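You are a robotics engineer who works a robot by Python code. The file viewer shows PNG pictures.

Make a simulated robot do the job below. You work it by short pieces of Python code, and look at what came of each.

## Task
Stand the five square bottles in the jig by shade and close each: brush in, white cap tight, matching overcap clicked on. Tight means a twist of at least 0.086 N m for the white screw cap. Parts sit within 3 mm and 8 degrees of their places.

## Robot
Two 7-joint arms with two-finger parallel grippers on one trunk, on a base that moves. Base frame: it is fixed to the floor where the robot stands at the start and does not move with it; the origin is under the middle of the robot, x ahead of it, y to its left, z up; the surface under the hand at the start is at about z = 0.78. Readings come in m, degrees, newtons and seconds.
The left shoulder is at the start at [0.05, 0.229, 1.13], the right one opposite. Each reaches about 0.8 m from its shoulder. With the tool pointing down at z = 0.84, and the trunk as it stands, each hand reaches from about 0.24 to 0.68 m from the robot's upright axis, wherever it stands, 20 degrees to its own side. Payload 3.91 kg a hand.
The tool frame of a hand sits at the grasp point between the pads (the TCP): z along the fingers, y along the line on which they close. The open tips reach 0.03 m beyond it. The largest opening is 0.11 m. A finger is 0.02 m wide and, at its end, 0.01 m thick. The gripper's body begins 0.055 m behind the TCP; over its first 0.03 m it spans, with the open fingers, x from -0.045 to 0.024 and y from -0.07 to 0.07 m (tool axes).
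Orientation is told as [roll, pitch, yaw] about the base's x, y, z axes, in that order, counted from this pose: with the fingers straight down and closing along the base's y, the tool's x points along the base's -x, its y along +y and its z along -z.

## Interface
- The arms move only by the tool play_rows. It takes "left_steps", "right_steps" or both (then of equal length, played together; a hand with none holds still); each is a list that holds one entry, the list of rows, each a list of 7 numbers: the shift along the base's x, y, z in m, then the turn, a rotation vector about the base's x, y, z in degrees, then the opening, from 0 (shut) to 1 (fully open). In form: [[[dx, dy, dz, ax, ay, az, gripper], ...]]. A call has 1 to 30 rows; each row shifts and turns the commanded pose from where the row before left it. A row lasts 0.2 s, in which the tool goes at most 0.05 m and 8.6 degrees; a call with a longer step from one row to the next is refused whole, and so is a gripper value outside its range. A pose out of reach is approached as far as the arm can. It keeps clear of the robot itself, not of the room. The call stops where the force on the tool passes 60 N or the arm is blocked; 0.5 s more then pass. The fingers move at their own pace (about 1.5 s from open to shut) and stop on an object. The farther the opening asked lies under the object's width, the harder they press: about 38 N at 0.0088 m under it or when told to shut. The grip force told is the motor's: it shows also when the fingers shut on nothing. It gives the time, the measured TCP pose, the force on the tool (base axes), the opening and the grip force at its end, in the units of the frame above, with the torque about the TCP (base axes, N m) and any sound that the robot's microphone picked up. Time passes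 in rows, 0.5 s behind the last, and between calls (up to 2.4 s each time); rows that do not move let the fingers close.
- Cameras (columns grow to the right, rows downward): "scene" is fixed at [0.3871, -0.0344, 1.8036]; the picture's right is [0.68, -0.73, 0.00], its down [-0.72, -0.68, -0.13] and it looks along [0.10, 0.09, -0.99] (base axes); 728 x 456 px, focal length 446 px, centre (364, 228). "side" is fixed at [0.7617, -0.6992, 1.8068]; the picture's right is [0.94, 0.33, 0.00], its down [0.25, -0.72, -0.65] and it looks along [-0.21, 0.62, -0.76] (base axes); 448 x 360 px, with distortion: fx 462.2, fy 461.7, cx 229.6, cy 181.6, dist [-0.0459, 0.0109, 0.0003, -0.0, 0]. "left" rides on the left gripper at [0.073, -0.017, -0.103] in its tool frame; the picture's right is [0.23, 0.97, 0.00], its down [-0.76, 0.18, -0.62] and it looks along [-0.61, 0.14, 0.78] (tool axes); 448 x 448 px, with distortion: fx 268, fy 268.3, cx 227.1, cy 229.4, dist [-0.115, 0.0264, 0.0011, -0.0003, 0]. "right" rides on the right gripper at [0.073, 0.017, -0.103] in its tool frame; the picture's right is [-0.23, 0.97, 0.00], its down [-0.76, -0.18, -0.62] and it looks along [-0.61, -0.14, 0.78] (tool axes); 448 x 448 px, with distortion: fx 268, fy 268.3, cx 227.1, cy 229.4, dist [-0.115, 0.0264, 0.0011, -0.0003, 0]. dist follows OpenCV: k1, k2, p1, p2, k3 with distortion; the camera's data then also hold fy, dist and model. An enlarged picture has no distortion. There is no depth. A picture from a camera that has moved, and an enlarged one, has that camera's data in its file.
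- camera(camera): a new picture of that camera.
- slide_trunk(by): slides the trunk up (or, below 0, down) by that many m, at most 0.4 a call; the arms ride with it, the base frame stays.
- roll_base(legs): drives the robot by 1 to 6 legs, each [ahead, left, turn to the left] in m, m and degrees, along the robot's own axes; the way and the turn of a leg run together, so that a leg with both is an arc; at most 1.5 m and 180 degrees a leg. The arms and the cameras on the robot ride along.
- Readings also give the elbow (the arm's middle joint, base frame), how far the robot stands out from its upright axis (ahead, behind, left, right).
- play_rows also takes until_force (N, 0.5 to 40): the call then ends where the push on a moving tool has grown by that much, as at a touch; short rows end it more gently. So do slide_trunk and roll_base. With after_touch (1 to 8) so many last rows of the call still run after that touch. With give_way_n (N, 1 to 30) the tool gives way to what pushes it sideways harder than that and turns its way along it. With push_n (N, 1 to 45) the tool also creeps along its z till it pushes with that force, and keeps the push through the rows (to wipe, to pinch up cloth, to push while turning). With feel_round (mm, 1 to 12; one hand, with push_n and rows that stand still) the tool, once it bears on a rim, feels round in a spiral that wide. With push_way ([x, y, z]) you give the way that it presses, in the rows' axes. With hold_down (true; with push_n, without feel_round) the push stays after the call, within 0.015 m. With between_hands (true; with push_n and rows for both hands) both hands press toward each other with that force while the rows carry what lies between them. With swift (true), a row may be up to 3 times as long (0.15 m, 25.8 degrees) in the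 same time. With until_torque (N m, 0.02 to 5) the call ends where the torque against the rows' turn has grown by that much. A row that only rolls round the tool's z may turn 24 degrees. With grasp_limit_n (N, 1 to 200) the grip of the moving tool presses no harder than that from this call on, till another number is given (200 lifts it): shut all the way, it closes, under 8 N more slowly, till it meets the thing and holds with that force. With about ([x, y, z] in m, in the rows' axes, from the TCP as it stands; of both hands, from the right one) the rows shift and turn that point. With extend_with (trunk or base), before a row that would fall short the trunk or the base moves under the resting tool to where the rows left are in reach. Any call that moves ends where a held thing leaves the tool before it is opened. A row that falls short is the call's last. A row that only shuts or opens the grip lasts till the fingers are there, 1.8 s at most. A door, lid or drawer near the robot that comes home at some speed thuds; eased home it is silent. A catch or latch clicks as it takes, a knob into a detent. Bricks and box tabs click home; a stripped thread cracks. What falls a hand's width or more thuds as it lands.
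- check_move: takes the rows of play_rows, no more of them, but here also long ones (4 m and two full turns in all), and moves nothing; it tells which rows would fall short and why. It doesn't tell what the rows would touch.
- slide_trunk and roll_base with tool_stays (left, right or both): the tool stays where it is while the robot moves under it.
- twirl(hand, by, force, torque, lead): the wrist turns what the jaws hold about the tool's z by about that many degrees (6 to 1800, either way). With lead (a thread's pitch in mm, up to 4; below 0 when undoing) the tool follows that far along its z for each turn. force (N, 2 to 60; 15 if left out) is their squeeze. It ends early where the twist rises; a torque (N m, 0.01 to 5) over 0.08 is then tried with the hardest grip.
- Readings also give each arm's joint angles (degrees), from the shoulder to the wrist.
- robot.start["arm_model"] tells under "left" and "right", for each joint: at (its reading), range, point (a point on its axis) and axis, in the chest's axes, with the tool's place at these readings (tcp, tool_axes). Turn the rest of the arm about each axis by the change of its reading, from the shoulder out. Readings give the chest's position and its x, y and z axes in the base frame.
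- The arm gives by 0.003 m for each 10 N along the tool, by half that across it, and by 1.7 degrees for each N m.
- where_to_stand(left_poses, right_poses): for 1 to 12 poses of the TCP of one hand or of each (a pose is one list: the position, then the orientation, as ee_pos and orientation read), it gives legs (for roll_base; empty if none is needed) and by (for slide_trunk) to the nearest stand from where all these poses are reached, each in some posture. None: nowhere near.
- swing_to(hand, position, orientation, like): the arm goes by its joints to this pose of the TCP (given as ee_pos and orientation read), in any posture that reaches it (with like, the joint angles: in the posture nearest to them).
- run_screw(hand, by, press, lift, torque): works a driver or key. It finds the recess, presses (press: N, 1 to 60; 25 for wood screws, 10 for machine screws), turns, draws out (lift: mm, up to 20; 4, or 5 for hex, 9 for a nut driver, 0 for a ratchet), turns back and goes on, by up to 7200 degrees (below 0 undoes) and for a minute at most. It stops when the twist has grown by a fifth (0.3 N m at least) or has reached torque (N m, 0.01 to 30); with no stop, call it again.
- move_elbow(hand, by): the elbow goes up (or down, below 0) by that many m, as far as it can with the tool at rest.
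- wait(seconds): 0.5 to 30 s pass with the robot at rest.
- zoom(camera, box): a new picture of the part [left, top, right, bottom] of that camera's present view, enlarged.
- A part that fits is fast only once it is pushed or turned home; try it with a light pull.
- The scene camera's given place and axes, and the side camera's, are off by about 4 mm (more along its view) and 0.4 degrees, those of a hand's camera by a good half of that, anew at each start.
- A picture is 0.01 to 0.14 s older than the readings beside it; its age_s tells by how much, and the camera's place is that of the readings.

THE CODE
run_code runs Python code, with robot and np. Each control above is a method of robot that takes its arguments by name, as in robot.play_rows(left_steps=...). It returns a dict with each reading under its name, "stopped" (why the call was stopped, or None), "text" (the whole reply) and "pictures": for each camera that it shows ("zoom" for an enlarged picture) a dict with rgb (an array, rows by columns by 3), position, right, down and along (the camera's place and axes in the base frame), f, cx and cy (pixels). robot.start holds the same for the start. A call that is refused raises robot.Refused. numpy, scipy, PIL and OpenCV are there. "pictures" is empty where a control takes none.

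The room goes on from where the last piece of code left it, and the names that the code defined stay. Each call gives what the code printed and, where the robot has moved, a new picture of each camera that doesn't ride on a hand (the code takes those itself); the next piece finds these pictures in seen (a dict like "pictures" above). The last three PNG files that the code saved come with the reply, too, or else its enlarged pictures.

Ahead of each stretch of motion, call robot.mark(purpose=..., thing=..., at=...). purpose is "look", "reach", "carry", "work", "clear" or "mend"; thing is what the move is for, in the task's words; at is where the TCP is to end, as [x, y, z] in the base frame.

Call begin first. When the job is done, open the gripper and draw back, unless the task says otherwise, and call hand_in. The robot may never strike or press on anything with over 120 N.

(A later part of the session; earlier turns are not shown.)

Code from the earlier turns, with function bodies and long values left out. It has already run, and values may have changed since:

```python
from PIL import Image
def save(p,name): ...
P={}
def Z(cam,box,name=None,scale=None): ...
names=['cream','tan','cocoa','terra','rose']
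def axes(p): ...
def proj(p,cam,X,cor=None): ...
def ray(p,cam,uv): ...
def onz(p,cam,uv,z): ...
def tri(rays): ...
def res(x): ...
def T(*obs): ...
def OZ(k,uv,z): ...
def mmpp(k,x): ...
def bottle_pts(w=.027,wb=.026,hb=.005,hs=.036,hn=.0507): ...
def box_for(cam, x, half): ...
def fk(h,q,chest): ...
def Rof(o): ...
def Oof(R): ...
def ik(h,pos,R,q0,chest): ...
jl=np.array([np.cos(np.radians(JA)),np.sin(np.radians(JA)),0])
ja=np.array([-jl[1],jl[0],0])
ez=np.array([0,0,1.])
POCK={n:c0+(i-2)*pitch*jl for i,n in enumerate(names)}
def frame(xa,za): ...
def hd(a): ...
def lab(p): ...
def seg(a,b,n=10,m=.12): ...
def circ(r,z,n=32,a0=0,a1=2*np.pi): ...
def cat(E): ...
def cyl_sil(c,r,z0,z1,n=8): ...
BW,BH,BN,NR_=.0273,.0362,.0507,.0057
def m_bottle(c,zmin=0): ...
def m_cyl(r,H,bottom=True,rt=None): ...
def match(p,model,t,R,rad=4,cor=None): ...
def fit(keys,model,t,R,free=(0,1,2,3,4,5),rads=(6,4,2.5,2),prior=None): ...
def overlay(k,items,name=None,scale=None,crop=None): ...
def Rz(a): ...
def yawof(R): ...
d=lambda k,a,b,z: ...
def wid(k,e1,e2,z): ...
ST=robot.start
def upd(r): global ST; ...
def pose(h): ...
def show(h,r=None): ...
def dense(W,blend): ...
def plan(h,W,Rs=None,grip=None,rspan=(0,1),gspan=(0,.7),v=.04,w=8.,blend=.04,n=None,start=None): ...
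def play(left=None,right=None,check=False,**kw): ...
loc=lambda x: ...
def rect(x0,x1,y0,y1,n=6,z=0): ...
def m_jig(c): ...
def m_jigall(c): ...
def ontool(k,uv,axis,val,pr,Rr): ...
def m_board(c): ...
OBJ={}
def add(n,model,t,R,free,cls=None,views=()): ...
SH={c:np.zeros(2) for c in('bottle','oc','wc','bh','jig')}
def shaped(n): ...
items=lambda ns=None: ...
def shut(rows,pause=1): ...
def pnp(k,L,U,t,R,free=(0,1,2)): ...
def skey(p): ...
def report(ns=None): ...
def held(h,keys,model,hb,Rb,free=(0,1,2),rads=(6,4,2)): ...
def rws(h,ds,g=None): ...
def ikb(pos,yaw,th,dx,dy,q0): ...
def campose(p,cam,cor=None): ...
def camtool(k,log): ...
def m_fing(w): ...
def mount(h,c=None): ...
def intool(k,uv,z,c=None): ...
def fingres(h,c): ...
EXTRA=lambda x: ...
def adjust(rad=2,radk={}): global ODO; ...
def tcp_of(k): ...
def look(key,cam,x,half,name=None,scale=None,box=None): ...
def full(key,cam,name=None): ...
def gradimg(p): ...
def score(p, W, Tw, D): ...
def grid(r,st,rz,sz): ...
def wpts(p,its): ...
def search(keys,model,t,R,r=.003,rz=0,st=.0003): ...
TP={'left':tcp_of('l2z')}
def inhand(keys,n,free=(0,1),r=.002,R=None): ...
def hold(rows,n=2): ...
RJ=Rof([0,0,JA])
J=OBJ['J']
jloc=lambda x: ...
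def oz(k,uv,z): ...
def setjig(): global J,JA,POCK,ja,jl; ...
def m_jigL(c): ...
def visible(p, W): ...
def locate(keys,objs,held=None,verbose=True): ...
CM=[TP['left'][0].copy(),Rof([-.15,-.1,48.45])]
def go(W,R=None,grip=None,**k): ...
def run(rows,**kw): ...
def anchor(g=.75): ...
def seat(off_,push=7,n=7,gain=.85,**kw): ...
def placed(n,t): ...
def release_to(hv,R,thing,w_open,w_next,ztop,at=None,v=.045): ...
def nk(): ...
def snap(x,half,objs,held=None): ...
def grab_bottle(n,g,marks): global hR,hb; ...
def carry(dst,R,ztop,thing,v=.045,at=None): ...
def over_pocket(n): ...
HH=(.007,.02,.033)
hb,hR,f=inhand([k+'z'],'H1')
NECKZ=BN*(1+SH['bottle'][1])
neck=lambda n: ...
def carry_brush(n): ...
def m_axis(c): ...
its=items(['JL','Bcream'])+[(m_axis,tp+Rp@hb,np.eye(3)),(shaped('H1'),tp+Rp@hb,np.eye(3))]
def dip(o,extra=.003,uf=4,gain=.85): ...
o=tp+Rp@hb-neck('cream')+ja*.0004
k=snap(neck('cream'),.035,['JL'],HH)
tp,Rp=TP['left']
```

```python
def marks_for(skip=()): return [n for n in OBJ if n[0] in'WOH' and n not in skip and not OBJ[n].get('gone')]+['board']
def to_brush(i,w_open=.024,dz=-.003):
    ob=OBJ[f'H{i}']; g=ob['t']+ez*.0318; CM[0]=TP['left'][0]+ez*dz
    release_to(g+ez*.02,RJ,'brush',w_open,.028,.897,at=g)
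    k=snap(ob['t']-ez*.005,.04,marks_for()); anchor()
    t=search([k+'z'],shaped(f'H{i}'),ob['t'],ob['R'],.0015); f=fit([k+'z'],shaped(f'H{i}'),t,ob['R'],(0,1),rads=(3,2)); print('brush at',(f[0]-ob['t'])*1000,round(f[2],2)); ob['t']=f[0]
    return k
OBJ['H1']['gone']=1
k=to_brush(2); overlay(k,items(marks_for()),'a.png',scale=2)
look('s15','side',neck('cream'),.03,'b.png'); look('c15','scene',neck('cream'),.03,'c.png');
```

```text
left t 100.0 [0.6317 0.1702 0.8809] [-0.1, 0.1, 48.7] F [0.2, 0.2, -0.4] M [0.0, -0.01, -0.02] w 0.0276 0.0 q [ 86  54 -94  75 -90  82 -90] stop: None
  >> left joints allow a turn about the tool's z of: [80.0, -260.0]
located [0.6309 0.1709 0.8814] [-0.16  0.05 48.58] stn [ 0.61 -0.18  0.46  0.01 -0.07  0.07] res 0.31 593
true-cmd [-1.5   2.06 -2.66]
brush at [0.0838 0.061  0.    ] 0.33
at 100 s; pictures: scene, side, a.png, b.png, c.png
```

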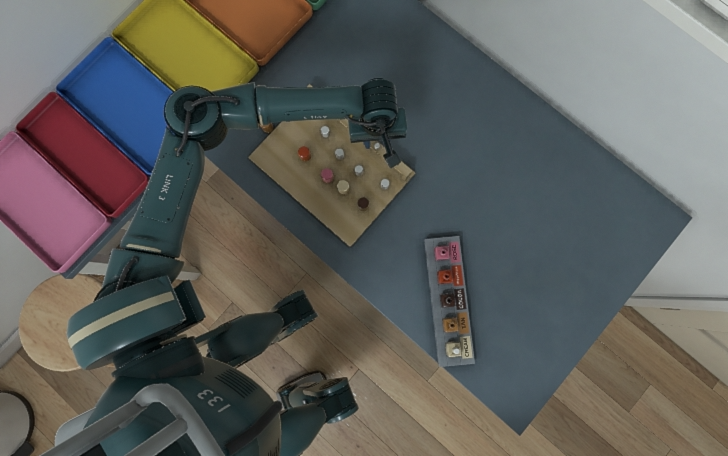

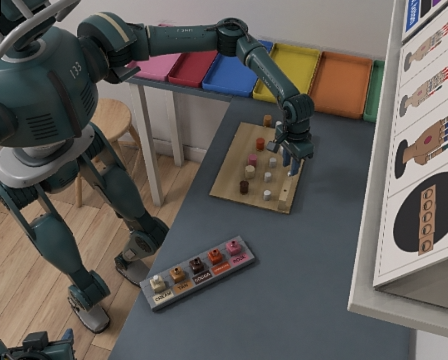

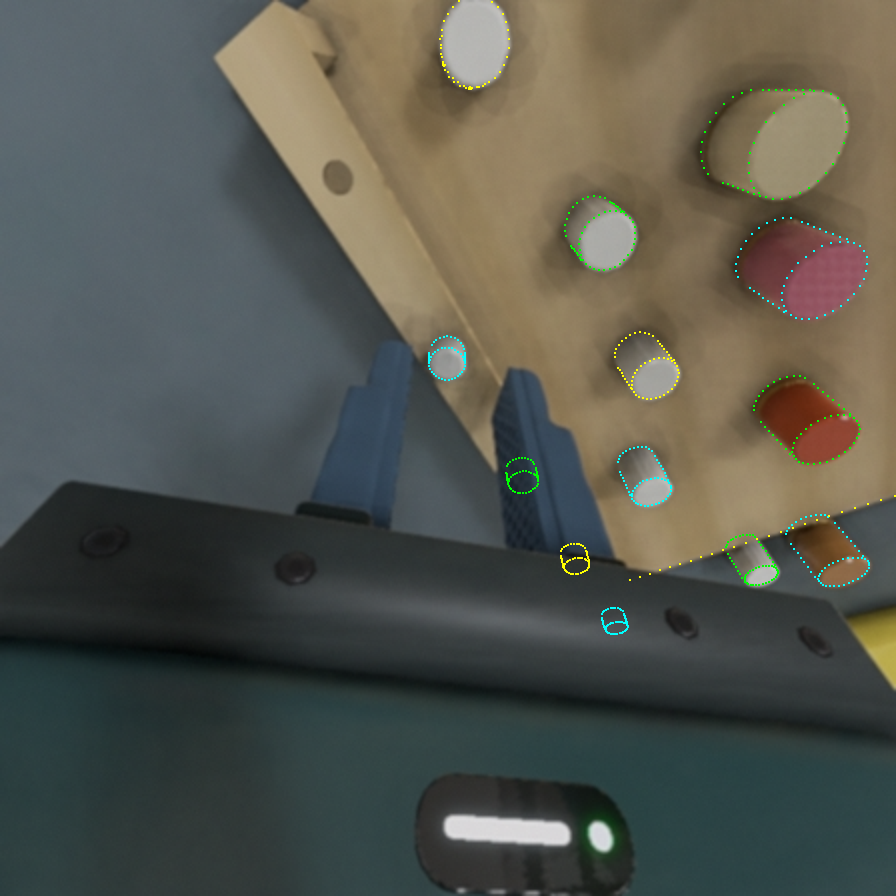

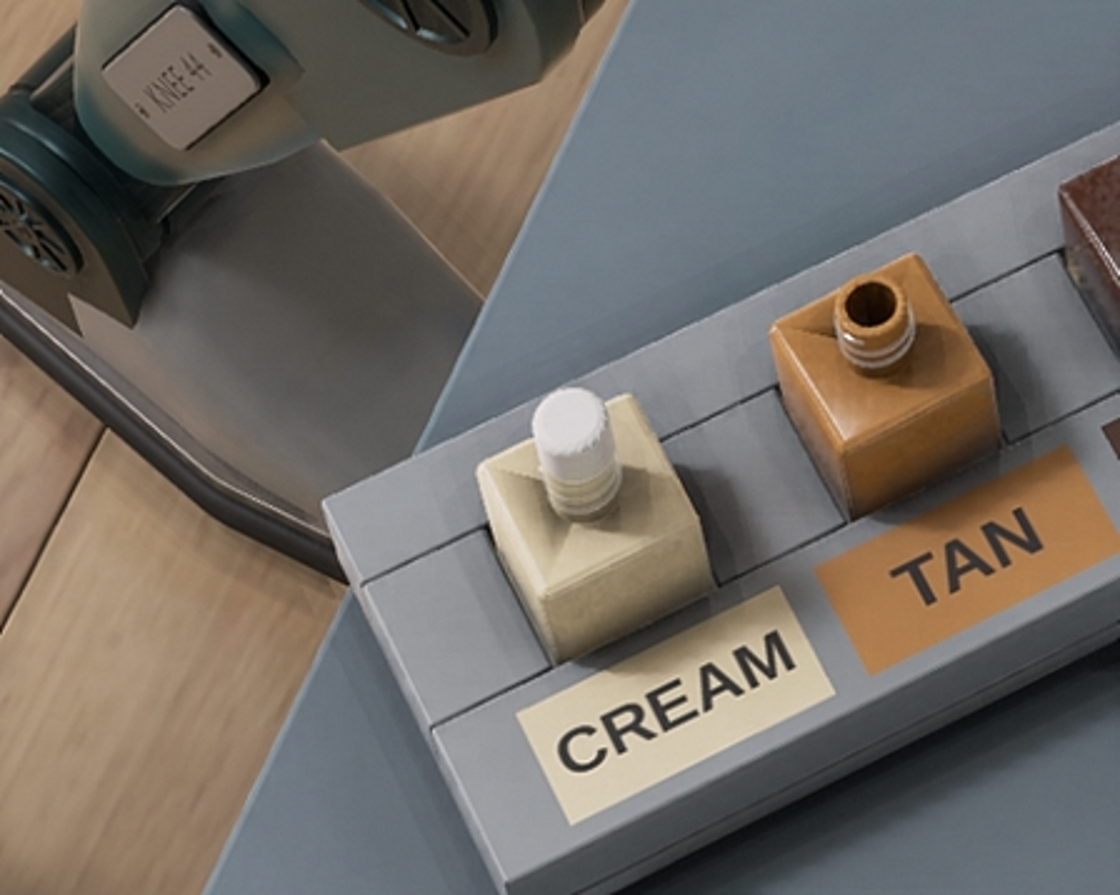

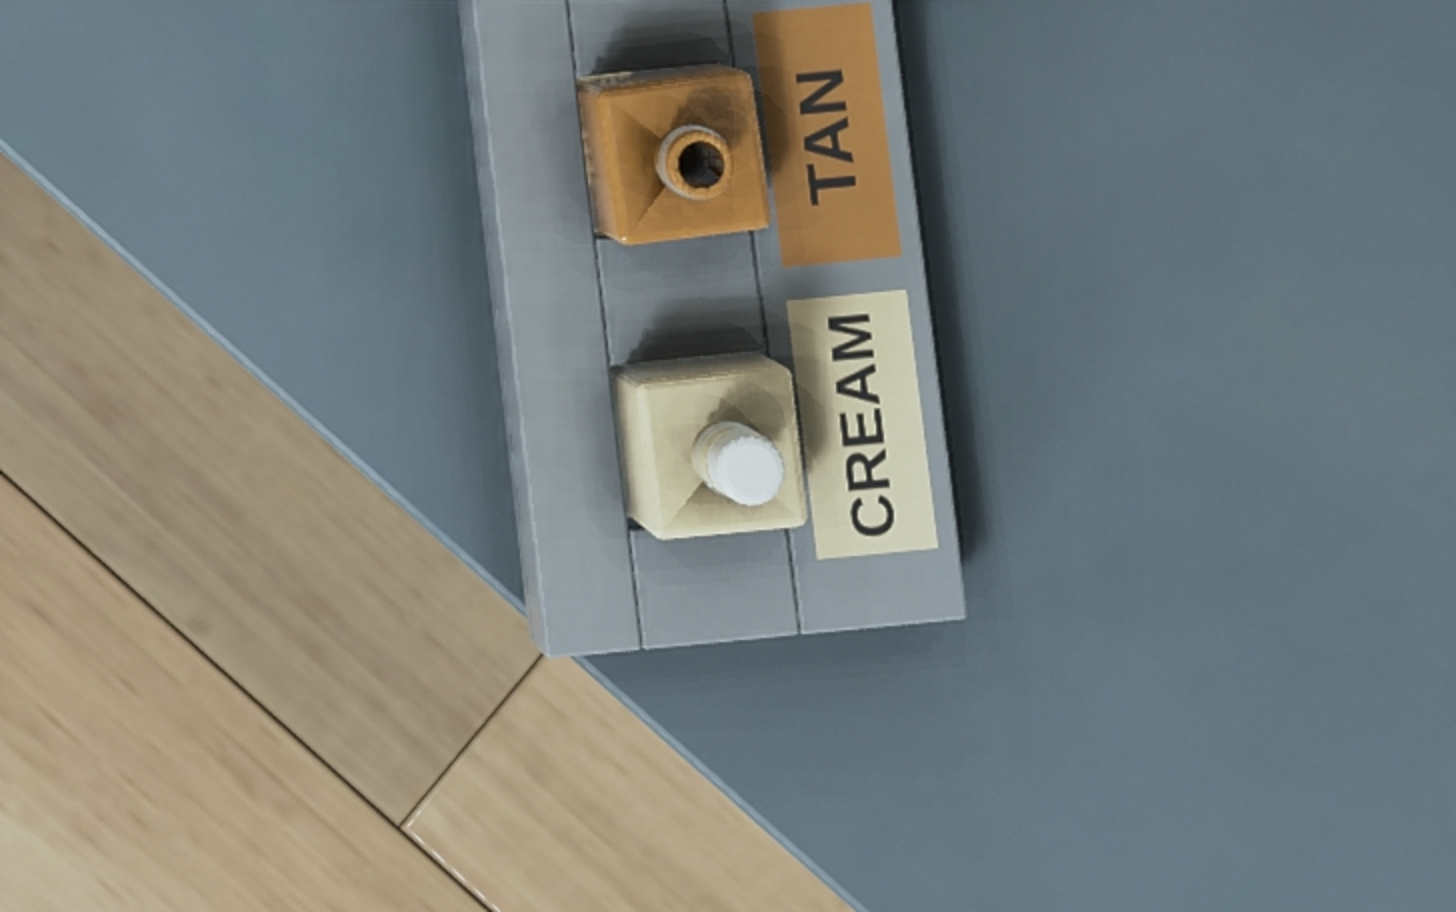

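```python
def take_brush(i,n):
    global hb,hR,o
    ob=OBJ[f'H{i}']; g=ob['t']+ez*.0318
    run(shut(go([g+ez*.010,g],None,.022,v=.010)),grasp_limit_n=15); assert .009<ST['left_gripper_width']<.013
    ob['gone']=1
    k=snap(ob['t'],.03,marks_for(),HH); anchor(.5); hb,hR,f=inhand([k+'z'],f'H{i}')
    carry_brush(n)
    k=snap(neck(n)+ez*.02,.045,['JL','B'+n],(.007,.02,.08)); tp,Rp=TP['left']; o=tp+Rp@hb-neck(n); print('off',o@J['R']*1000,(tp-CM[0])*1000)
    its=items(['JL','B'+n])+[(m_axis,tp+Rp@hb,np.eye(3)),(shaped('H1'),tp+Rp@hb,np.eye(3))]
    a=overlay(k+'z',its,scale=2).crop((248,200,698,750)); look(k+'s','side',neck(n)+ez*.02,.04); b=overlay(k+'s',its,scale=2.5).crop((335,200,785,750))
    im=Image.new('RGB',(900,550)); im.paste(a,(0,0)); im.paste(b,(450,0)); im.save('a.png')
take_brush(2,'tan')
```

```text
left t 101.8 [0.632  0.1685 0.8633] [-0.1, -0.1, 48.7] F [-1.0, 0.0, -1.2] M [-0.01, 0.0, 0.01] w 0.0111 13.2 q [ 84  53 -94  74 -91  80 -90] stop: None
  >> left joints allow a turn about the tool's z of: [80.0, -260.0]
located [0.6322 0.1685 0.8633] [-0.08 -0.12 48.59] stn [-0.53 -0.36  0.52  0.08 -0.08 -0.26] res 0.27 409
true-cmd [-0.27 -0.38 -0.79]
moved [-0.0165 -0.3032  0.    ] in tool [-0.1574 -0.0989 31.0063] 0.0 0.7
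left t 105.2 [ 0.4525 -0.2181  0.9201] [0.0, -0.1, 48.8] F [0.0, -1.1, 0.1] M [-0.01, 0.01, -0.01] w 0.011 13.2 q [ 89   2 -92  68 -90  88 -45] stop: None
  >> left joints allow a turn about the tool's z of: [120.0, -210.0]
located [ 0.4527 -0.2167  0.9197] [-0.21 -0.14 48.73] stn [ 0.39 -0.01 -0.17 -0.05 -0.08  0.08] res 0.36 472
off [-0.6613  0.6288 51.3809] [-1.0461 -0.0604  1.8798]
at 105 s; pictures: scene, side, a.png
```

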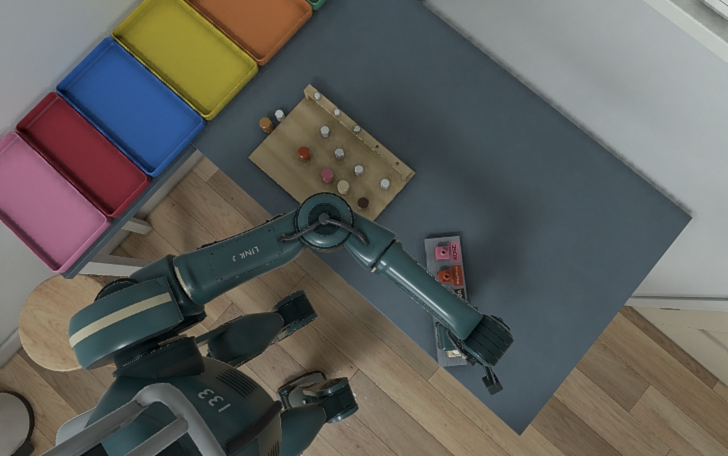

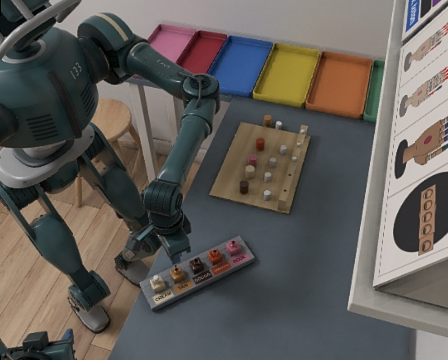

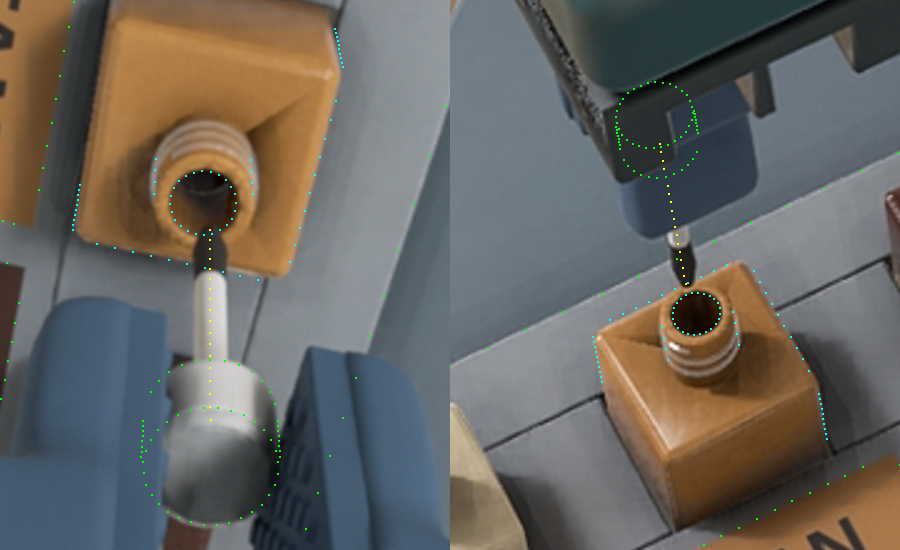

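```python
def home_brush(n):
    dip(o,extra=.004,uf=6,gain=.8)
    k=snap(neck(n),.035,['JL'],HH); tp,Rp=TP['left']; e=tp+Rp@hb-neck(n); print('off',e@J['R']*1000)
    overlay(k+'z',items(['JL','B'+n])+[(shaped('H1'),tp+Rp@hb,np.eye(3))],'b.png',scale=1.3); assert abs(e[2])<.0015
home_brush('tan'); to_brush(3,dz=-.001); take_brush(3,'cocoa')
```

```text
left t 108.3 [ 0.4541 -0.2178  0.8689] [-0.1, -0.1, 48.7] F [0.9, 0.8, 0.1] M [0.01, 0.01, -0.01] w 0.011 13.0 q [ 84   2 -95  67 -93  83 -45] stop: stopped in row 12 (left hand): the force on the tool changed by as much as was asked; the commanded pose now lies on the row's line, as far along as the tool got
  >> left joints allow a turn about the tool's z of: [120.0, -220.0] | stopped in row 12 (left hand): the force on the tool changed by as much as was asked; the commanded pose now lies on the row's line, as far along as the tool got
located [ 0.454  -0.2167  0.8691] [-0.23 -0.13 48.6 ] stn [ 0.38  0.01  0.39 -0.15  0.06 -0.12] res 0.32 221
off [ 0.2113 -0.2427  0.8095]
left t 112.0 [0.6328 0.2273 0.8841] [0.1, 0.3, 48.6] F [-0.1, 0.0, -0.2] M [-0.03, -0.01, 0.02] w 0.0278 0.0 q [ 86  61 -93  75 -90  83 -97] stop: None
  >> left joints allow a turn about the tool's z of: [70.0, -260.0]
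located [0.6325 0.2278 0.8836] [ 0.04  0.3  48.52] stn [ 0.02  0.32  0.69  0.01 -0.37  0.13] res 0.36 521
true-cmd [ 2.12 -1.01 -0.45]
brush at [0.1167 0.1232 0.    ] 0.33
left t 114.0 [0.6299 0.2276 0.8657] [0.1, 0.3, 48.7] F [-0.6, 0.0, -0.4] M [-0.04, -0.01, -0.01] w 0.011 15.5 q [ 84  60 -93  74 -90  81 -97] stop: None
  >> left joints allow a turn about the tool's z of: [70.0, -260.0]
located [0.6306 0.2291 0.8656] [ 0.15  0.33 48.6 ] stn [ 0.06  0.31  0.56  0.14 -0.53  0.26] res 0.35 386
true-cmd [0.11 0.12 1.54]
moved [0.0632 0.1599 0.    ] in tool [-0.1937 -0.0247 33.3388] 0.0 0.58
left t 117.4 [ 0.4892 -0.1775  0.9196] [0.2, 0.2, 48.7] F [0.0, 0.3, -0.3] M [0.01, 0.02, 0.0] w 0.011 15.8 q [ 89   9 -92  71 -90  88 -49] stop: None
  >> left joints allow a turn about the tool's z of: [120.0, -220.0]
located [ 0.4886 -0.1775  0.9191] [ 0.12  0.25 48.64] stn [ 0.32 -0.67 -0.7   0.2   0.07 -0.15] res 0.39 472
off [ 0.0924  0.0642 48.515 ] [ 0.1642  0.173  -0.9845]
at 117 s; pictures: scene, side, b.png, a.png
```

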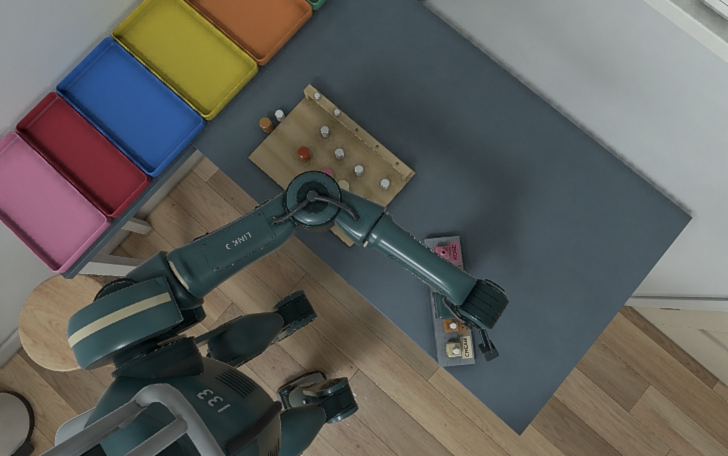

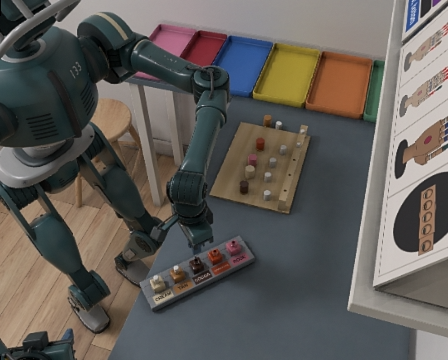

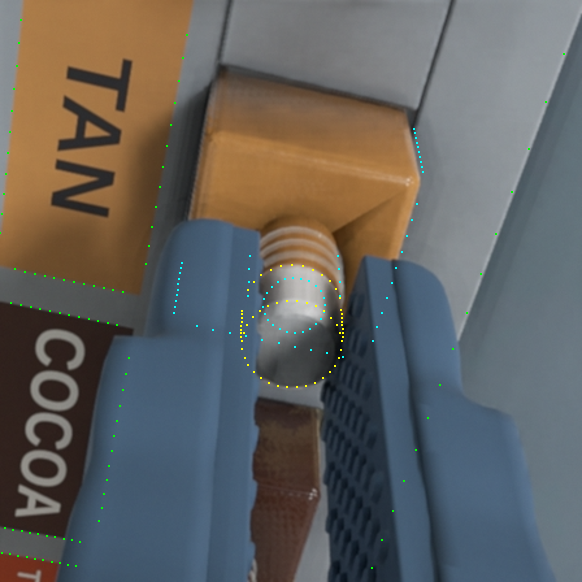

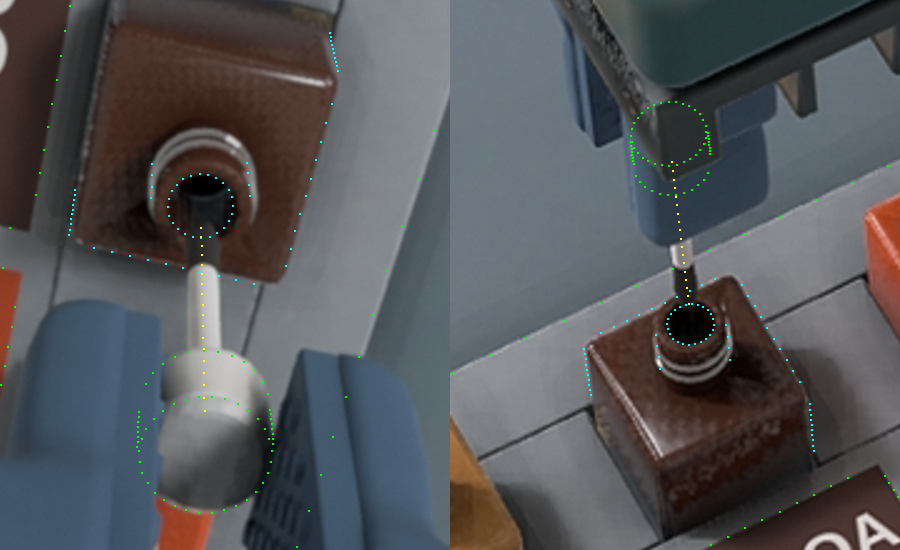

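```python
home_brush('cocoa'); to_brush(4,dz=-.001); take_brush(4,'terra')
```

```text
left t 120.6 [ 0.4882 -0.1787  0.8725] [0.1, 0.2, 48.7] F [0.4, -0.1, 1.5] M [0.0, 0.02, -0.02] w 0.011 15.5 q [ 85   9 -94  69 -93  83 -50] stop: stopped in row 12 (left hand): the force on the tool changed by as much as was asked; the commanded pose now lies on the row's line, as far along as the tool got
  >> left joints allow a turn about the tool's z of: [120.0, -220.0] | stopped in row 12 (left hand): the force on the tool changed by as much as was asked; the commanded pose now lies on the row's line, as far along as the tool got
located [ 0.4877 -0.1785  0.872 ] [ 0.1   0.21 48.56] stn [ 0.04  0.08  0.4  -0.07  0.07 -0.09] res 0.28 238
off [-1.2021  0.068   1.3322]
left t 124.2 [0.629  0.2923 0.8846] [-0.2, 0.1, 48.9] F [0.7, 0.1, 0.2] M [0.05, 0.01, 0.01] w 0.0275 0.1 q [  82   67  -90   73  -91   82 -104] stop: None
  >> left joints allow a turn about the tool's z of: [60.0, -270.0]
located [0.6282 0.2921 0.8838] [-0.08  0.15 48.71] stn [ 0.75 -0.49  0.81  0.27 -0.05 -0.34] res 0.32 425
true-cmd [-0.24  3.25 -0.23]
brush at [ 0.0169 -0.0598  0.    ] 0.48
left t 126.2 [0.6292 0.2857 0.8656] [0.0, 0.0, 48.7] F [0.9, 0.0, 0.2] M [0.01, -0.03, 0.01] w 0.0109 16.1 q [  80   66  -90   72  -91   80 -104] stop: None
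  >> left joints allow a turn about the tool's z of: [60.0, -270.0]
located [0.6286 0.2878 0.8648] [-0.13  0.06 48.69] stn [ 0.58  0.34  1.12 -0.04  0.03 -0.05] res 0.34 291
true-cmd [ 0.15 -0.9   0.71]
moved [ 0.6867 -0.3677  0.    ] in tool [-0.7892  0.0212 32.5053] 0.0 0.67
left t 129.9 [ 0.5235 -0.1414  0.9195] [-0.1, 0.0, 48.9] F [-0.7, 0.2, 0.2] M [-0.01, 0.05, 0.01] w 0.0109 16.7 q [ 87  15 -89  70 -93  89 -55] stop: None
  >> left joints allow a turn about the tool's z of: [110.0, -230.0]
located [ 0.524  -0.1407  0.9191] [-0.    0.02 48.85] stn [-0.35  0.36 -0.23 -0.08 -0.11 -0.1 ] res 0.36 425
off [ 0.1792 -2.0888 49.3525] [ 1.6926 -1.2438 -0.1473]
at 130 s; pictures: scene, side, b.png, a.png
```

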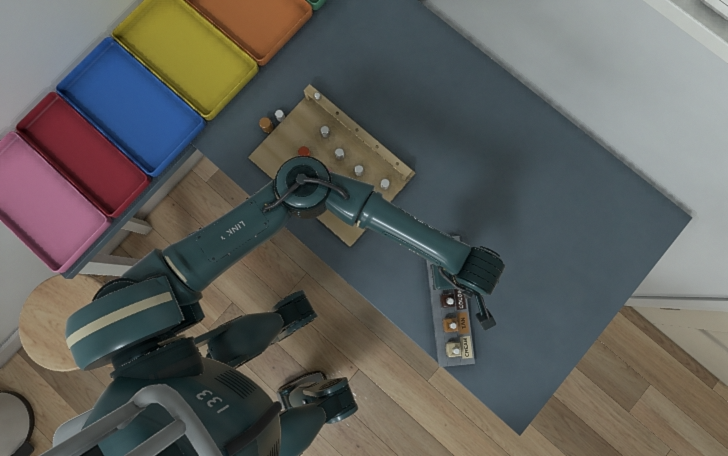

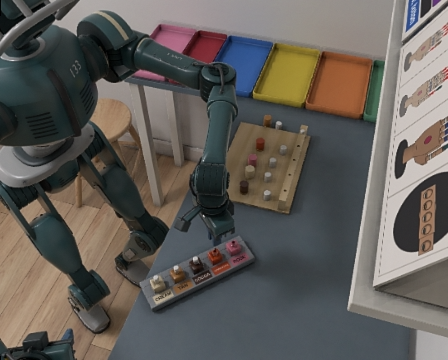

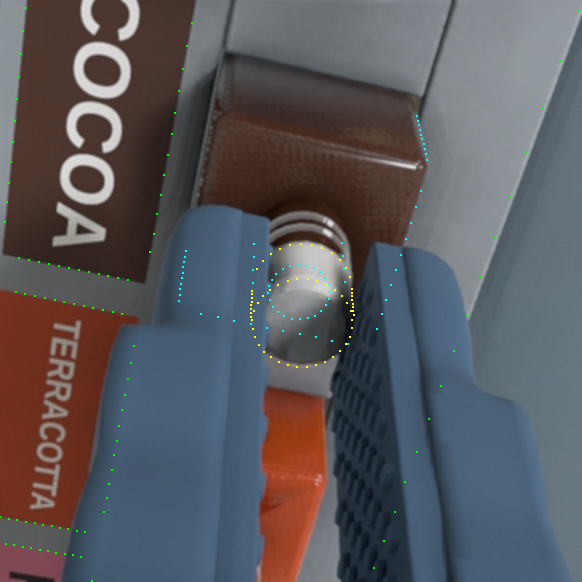

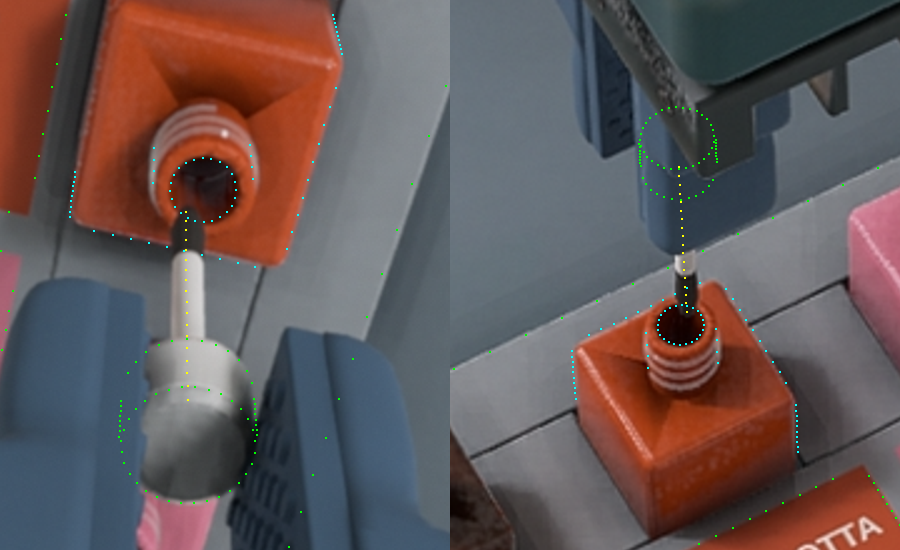

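```python
def home_brush(n):
    dip(o,extra=.005,uf=7,gain=.85)
    k=snap(neck(n),.035,['JL'],HH); tp,Rp=TP['left']; e=tp+Rp@hb-neck(n); print('off',e@J['R']*1000)
    overlay(k+'z',items(['JL','B'+n])+[(shaped('H1'),tp+Rp@hb,np.eye(3))],'b.png',scale=1.3); assert abs(e[2])<.0018
home_brush('terra'); to_brush(5,dz=-.001)
def check_tops(ns,model,z0,tag,zr=.002):
    out={}
    for n in ns:
        ks=[f's_{tag}{n}',f'c_{tag}{n}']; look(ks[0],'side',neck(n),.03); look(ks[1],'scene',neck(n),.03)
        t=search(ks,model,neck(n)+ez*z0,np.eye(3),.0015,zr); f=fit(ks,model,t,np.eye(3),(0,1,2),rads=(2,2)); out[n]=f[0]; print(n,(f[0]-neck(n))@J['R']*1000,round(f[2],2))
    return out
check_tops(names[:4],shaped('H1'),0,'h')
look('s16','side',(neck('tan')+neck('cocoa'))/2,.075,'a.png');
```

```text
left t 133.0 [ 0.5205 -0.1406  0.8713] [0.1, -0.1, 48.9] F [-0.4, 0.9, 0.9] M [0.03, 0.0, 0.01] w 0.0109 17.0 q [ 82  14 -91  70 -96  85 -55] stop: stopped in row 12 (left hand): the force on the tool changed by as much as was asked; the commanded pose now lies on the row's line, as far along as the tool got
  >> left joints allow a turn about the tool's z of: [110.0, -230.0] | stopped in row 12 (left hand): the force on the tool changed by as much as was asked; the commanded pose now lies on the row's line, as far along as the tool got
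located [ 0.5216 -0.1402  0.871 ] [ 0.03  0.   48.71] stn [-0.71  0.79  0.13 -0.22 -0.07 -0.22] res 0.27 228
off [-0.9921  0.0962  1.2171]
left t 136.6 [0.6272 0.3489 0.8865] [0.3, 0.2, 48.8] F [-1.5, 0.1, -0.8] M [-0.01, 0.01, 0.05] w 0.0278 0.2 q [  81   71  -88   69  -90   83 -113] stop: None
  >> left joints allow a turn about the tool's z of: [60.0, -280.0]
located [0.6263 0.3504 0.8861] [ 0.18  0.17 48.67] stn [ 0.94  0.24 -0.13  0.08  0.35 -0.61] res 0.32 294
true-cmd [-0.14  1.56  2.02]
brush at [-0.0102 -0.0975  0.    ] 0.43
cream [ 0.1626 -0.7508  0.7203] 0.37
tan [ 0.2435 -0.1501  0.9962] 0.29
cocoa [-1.1184  0.0146  0.9751] 0.36
terra [-0.4298  0.0576  0.6903] 0.3
at 137 s; pictures: scene, side, b.png, a.png
```

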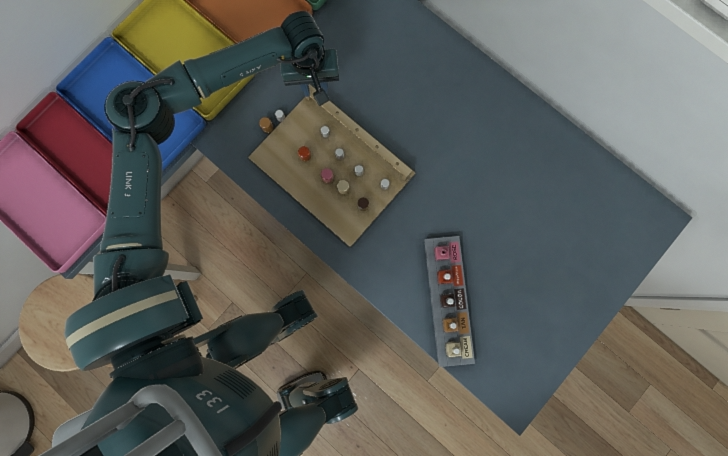

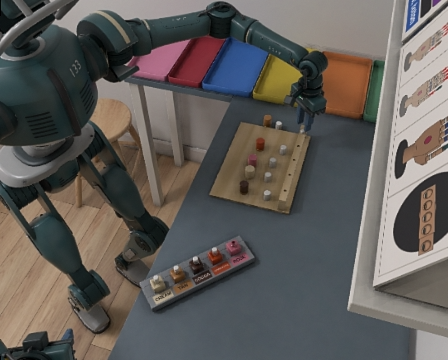

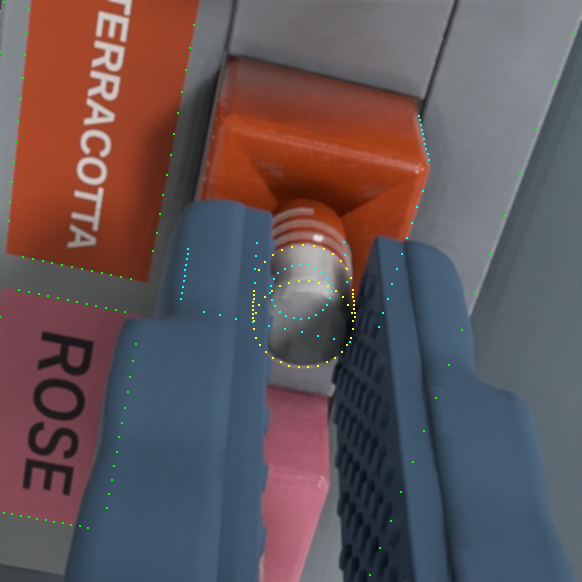

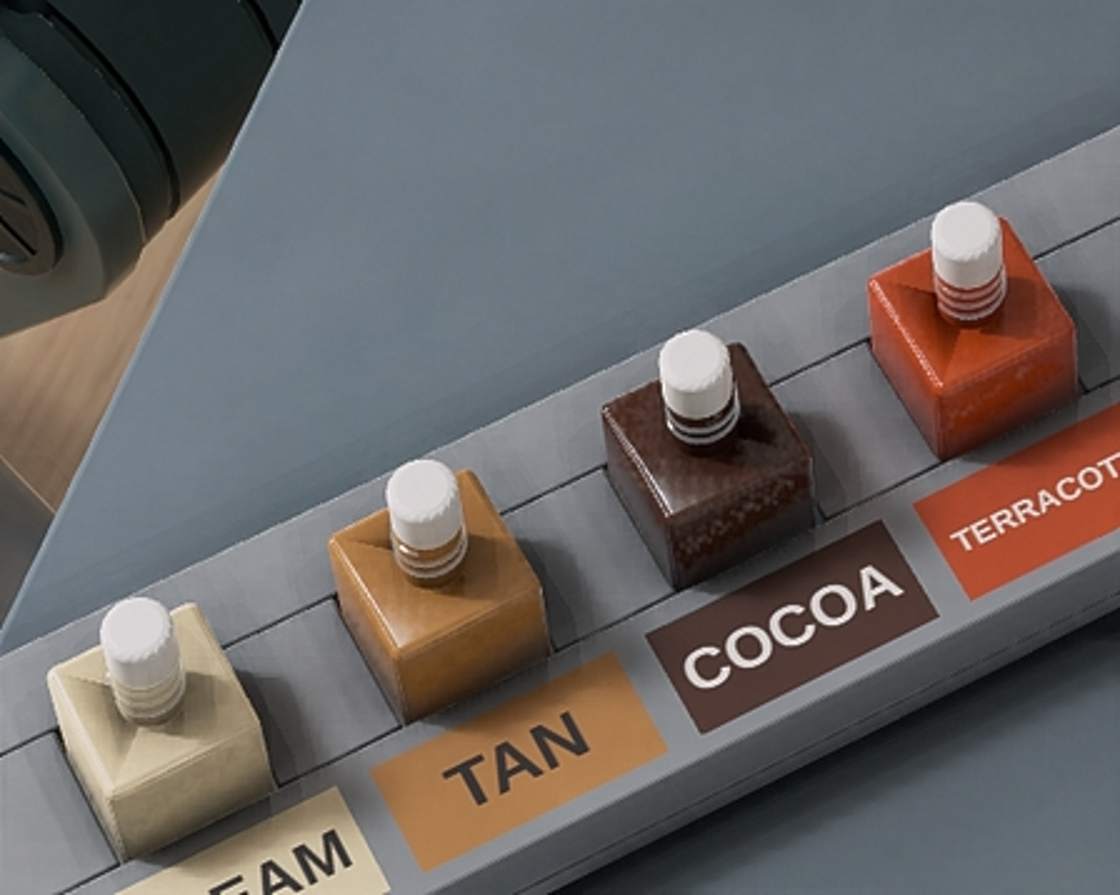

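```python
take_brush(5,'rose')
```

```text
left t 138.6 [0.6259 0.3478 0.865 ] [0.2, 0.3, 48.8] F [-0.2, 0.0, -0.5] M [-0.02, -0.06, 0.01] w 0.0109 15.6 q [  78   71  -88   68  -90   80 -113] stop: None
  >> left joints allow a turn about the tool's z of: [60.0, -280.0]
located [0.6255 0.3488 0.8637] [ 0.18  0.2  48.75] stn [ 0.37 -0.34  0.9   0.03  0.07 -0.15] res 0.25 174
true-cmd [-0.9   0.04 -0.36]
moved [-0.5002  0.5125  0.    ] in tool [-0.7234 -0.091  31.4411] 0.0 0.75
left t 142.3 [ 0.5545 -0.0984  0.9185] [0.2, 0.2, 48.8] F [0.9, 0.6, -0.9] M [0.02, 0.0, -0.01] w 0.0109 14.5 q [ 86  21 -88  70 -93  90 -61] stop: None
  >> left joints allow a turn about the tool's z of: [110.0, -230.0]
located [ 0.5556 -0.0977  0.9179] [ 0.16  0.13 48.8 ] stn [-0.44  0.32  0.43 -0.12 -0.11 -0.16] res 0.36 345
off [ 0.5945  2.3282 49.2055] [-1.2374  1.9811 -0.2928]
at 142 s; pictures: scene, side, a.png
```

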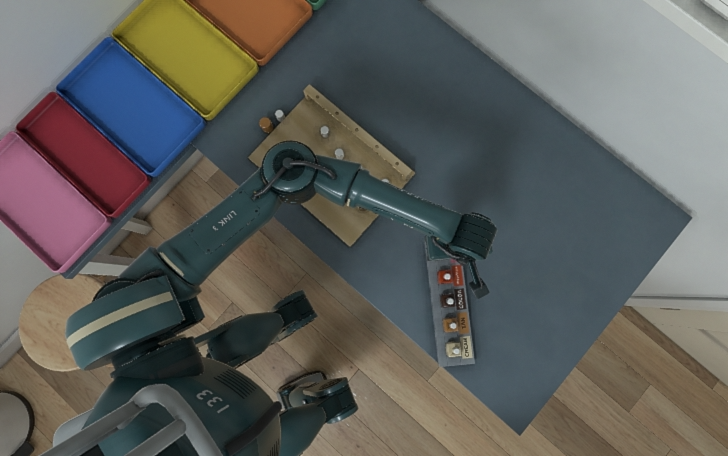

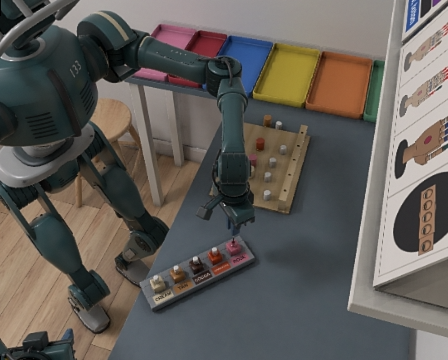

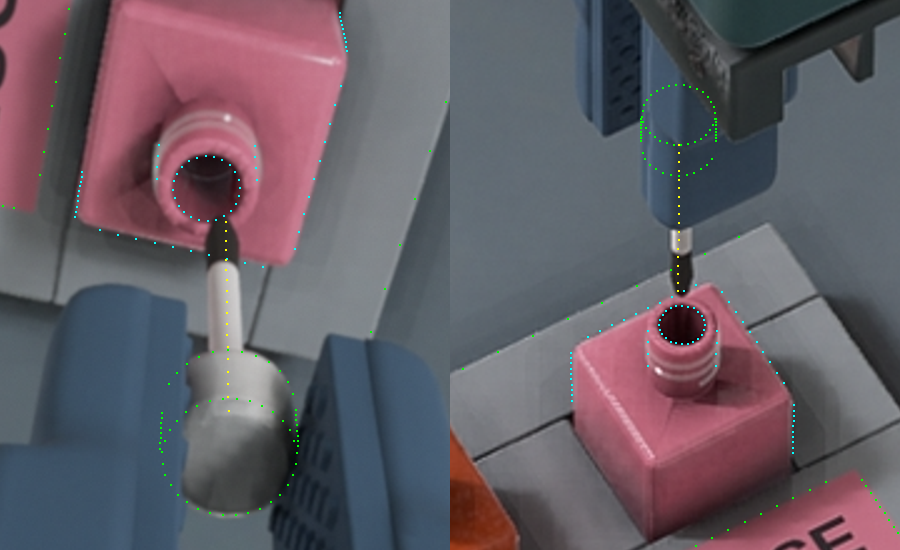

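```python
o=o-ja*.0003; home_brush('rose')
RW=Rof([0,0,182])
def to_part(n,R,tipz,w_open,w_next,thing,hover,ztop=.895,dz=-.001):
    ob=OBJ[n]; g=ob['t']+ez*(.03+tipz); CM[0]=TP['left'][0]+ez*dz
    release_to(g+ez*hover,R,thing,w_open,w_next,ztop,at=g)
    k=snap(ob['t']+ez*.015,.04,marks_for()); anchor()
    t=search([k+'z'],shaped(n),ob['t'],ob['R'],.0015); f=fit([k+'z'],shaped(n),t,ob['R'],(0,1),rads=(3,2)); print(n,'at',(f[0]-ob['t'])*1000,round(f[2],2)); ob['t']=f[0]
    return k
k=to_part('W1',RW,.007,.024,.034,'white cap',.032)
overlay(k,items(marks_for()),'a.png',scale=2); overlay(k+'z',items(['W1']),'c.png',scale=2);
```

```text
left t 145.3 [ 0.559  -0.1026  0.8707] [0.3, 0.2, 48.8] F [-0.7, 0.7, 1.7] M [0.04, -0.02, 0.0] w 0.0109 15.2 q [ 82  19 -90  67 -96  85 -62] stop: stopped in row 12 (left hand): the force on the tool changed by as much as was asked; the commanded pose now lies on the row's line, as far along as the tool got
  >> left joints allow a turn about the tool's z of: [110.0, -230.0] | stopped in row 12 (left hand): the force on the tool changed by as much as was asked; the commanded pose now lies on the row's line, as far along as the tool got
located [ 0.5584 -0.103   0.8702] [ 0.26  0.06 48.77] stn [ 0.11 -0.7  -0.05  0.13 -0.   -0.13] res 0.28 169
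off [-1.396  -3.2074  1.4516]
left t 150.4 [0.5851 0.1037 0.8604] [0.1, 0.3, -177.7] F [0.4, -0.5, -0.3] M [0.01, -0.01, 0.01] w 0.0325 0.1 q [ 77  51 -86  86 -98  83  58] stop: None
  >> left joints allow a turn about the tool's z of: [230.0, -110.0]
located [0.5852 0.1042 0.8598] [   0.11    0.27 -177.83] stn [-0.06 -0.47 -0.34 -0.05  0.05 -0.06] res 0.43 347
true-cmd [-2.29  2.87  2.39]
W1 at [0.1156 0.0296 0.    ] 0.49
at 150 s; pictures: scene, side, b.png, a.png, c.png
```

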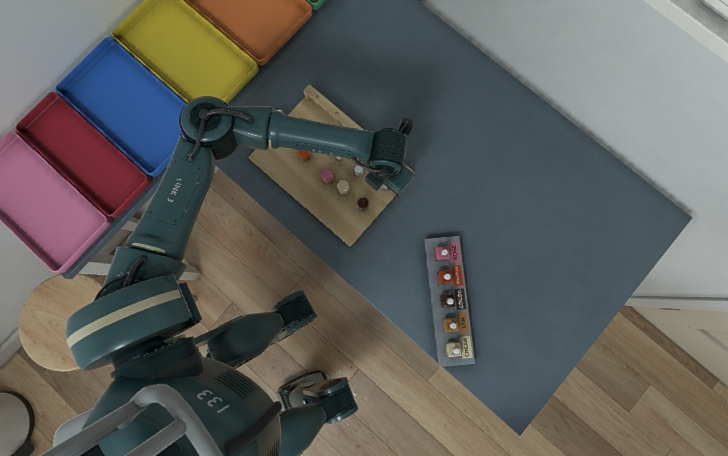

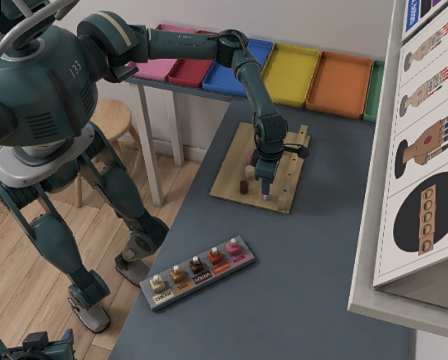

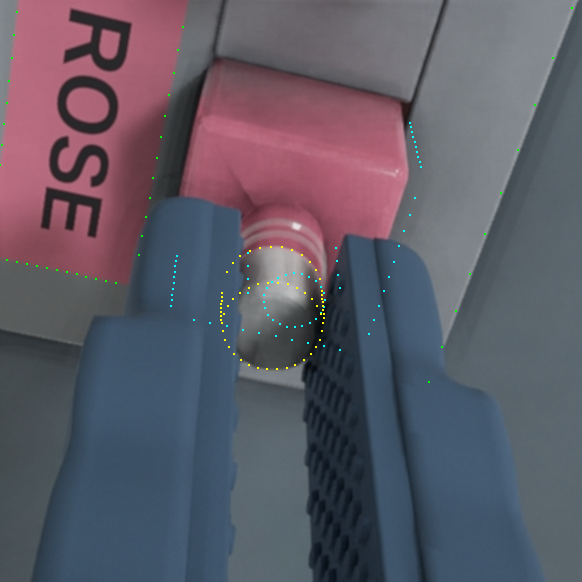

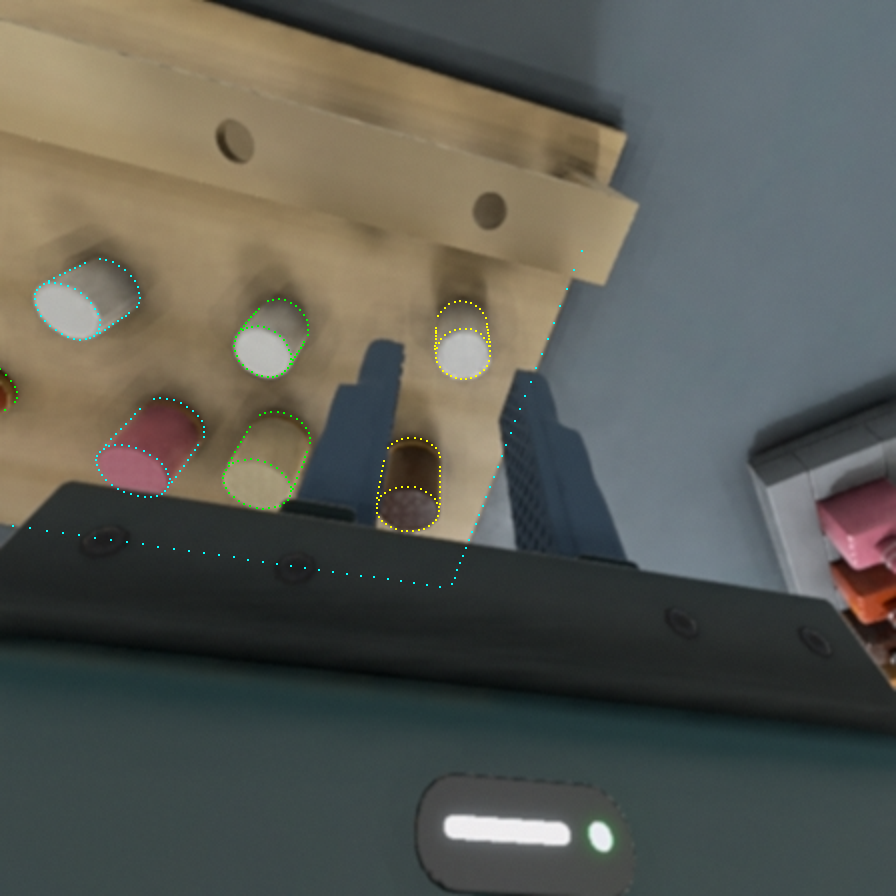

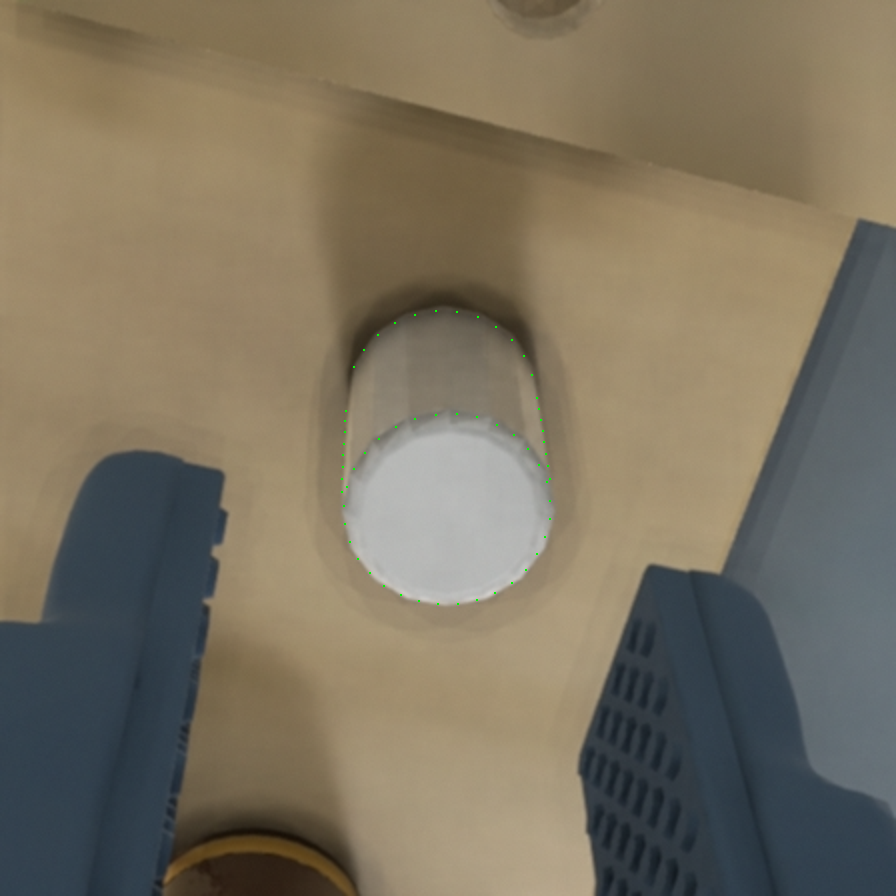

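```python
TOP=check_tops(names,shaped('H1'),0.0008,'h2',zr=.0015)
for n in names:
    ob=OBJ['B'+n]; ks=[f's_h2{n}',f'c_h2{n}']
    m=lambda c:(lambda L,T_:(L[L[:,2]<.047]*[1.01,1.01,.971],T_[L[:,2]<.047]))(*m_bottle(c,.016))
    f=fit(ks,m,search(ks,m,ob['t'],ob['R'],.0012),ob['R'],(0,1),rads=(2,2)); print(n,'bottle',(f[0]-POCK[n])@J['R']*1000,'brush on it',(TOP[n]-f[0])@J['R']*1000,round(f[2],2)); ob['t']=f[0]; ob['model']=lambda c:(lambda L,T_:(L[L[:,2]<.047],T_[L[:,2]<.047]))(*m_bottle(c,.016))
a=Image.fromarray(P['s_h2rose']['rgb']).crop((124,80,324,280)).resize((600,600),Image.BICUBIC); b=Image.fromarray(P['c_h2rose']['rgb']).crop((264,128,464,328)).resize((600,600),Image.BICUBIC)
im=Image.new('RGB',(1200,600)); im.paste(a,(0,0)); im.paste(b,(600,0)); im.save('a.png')
```

```text
cream [ 0.1664 -0.7444  0.737 ] 0.37
tan [ 0.2405 -0.1527  1.0082] 0.28
cocoa [-1.1203  0.0152  0.9807] 0.37
terra [-0.4404  0.0508  0.7017] 0.3
rose [-0.7476 -0.8499  0.7875] 0.27
cream bottle [  0.0927  -0.5819 -13.6877] brush on it [ 0.2518  0.007  49.9657] 0.54
tan bottle [  0.0568  -0.1105 -13.6877] brush on it [ 0.2258 -0.0192 50.2369] 0.44
cocoa bottle [ -0.6429   0.3672 -13.6877] brush on it [-0.2776 -0.4497 50.2093] 0.51
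terra bottle [ -0.4397  -0.0916 -13.6877] brush on it [-0.1508  0.0222 49.9304] 0.57
rose bottle [ -0.1759  -0.2895 -13.6877] brush on it [-0.2281 -0.288  50.0162] 0.74
at 150 s; pictures: a.png
```

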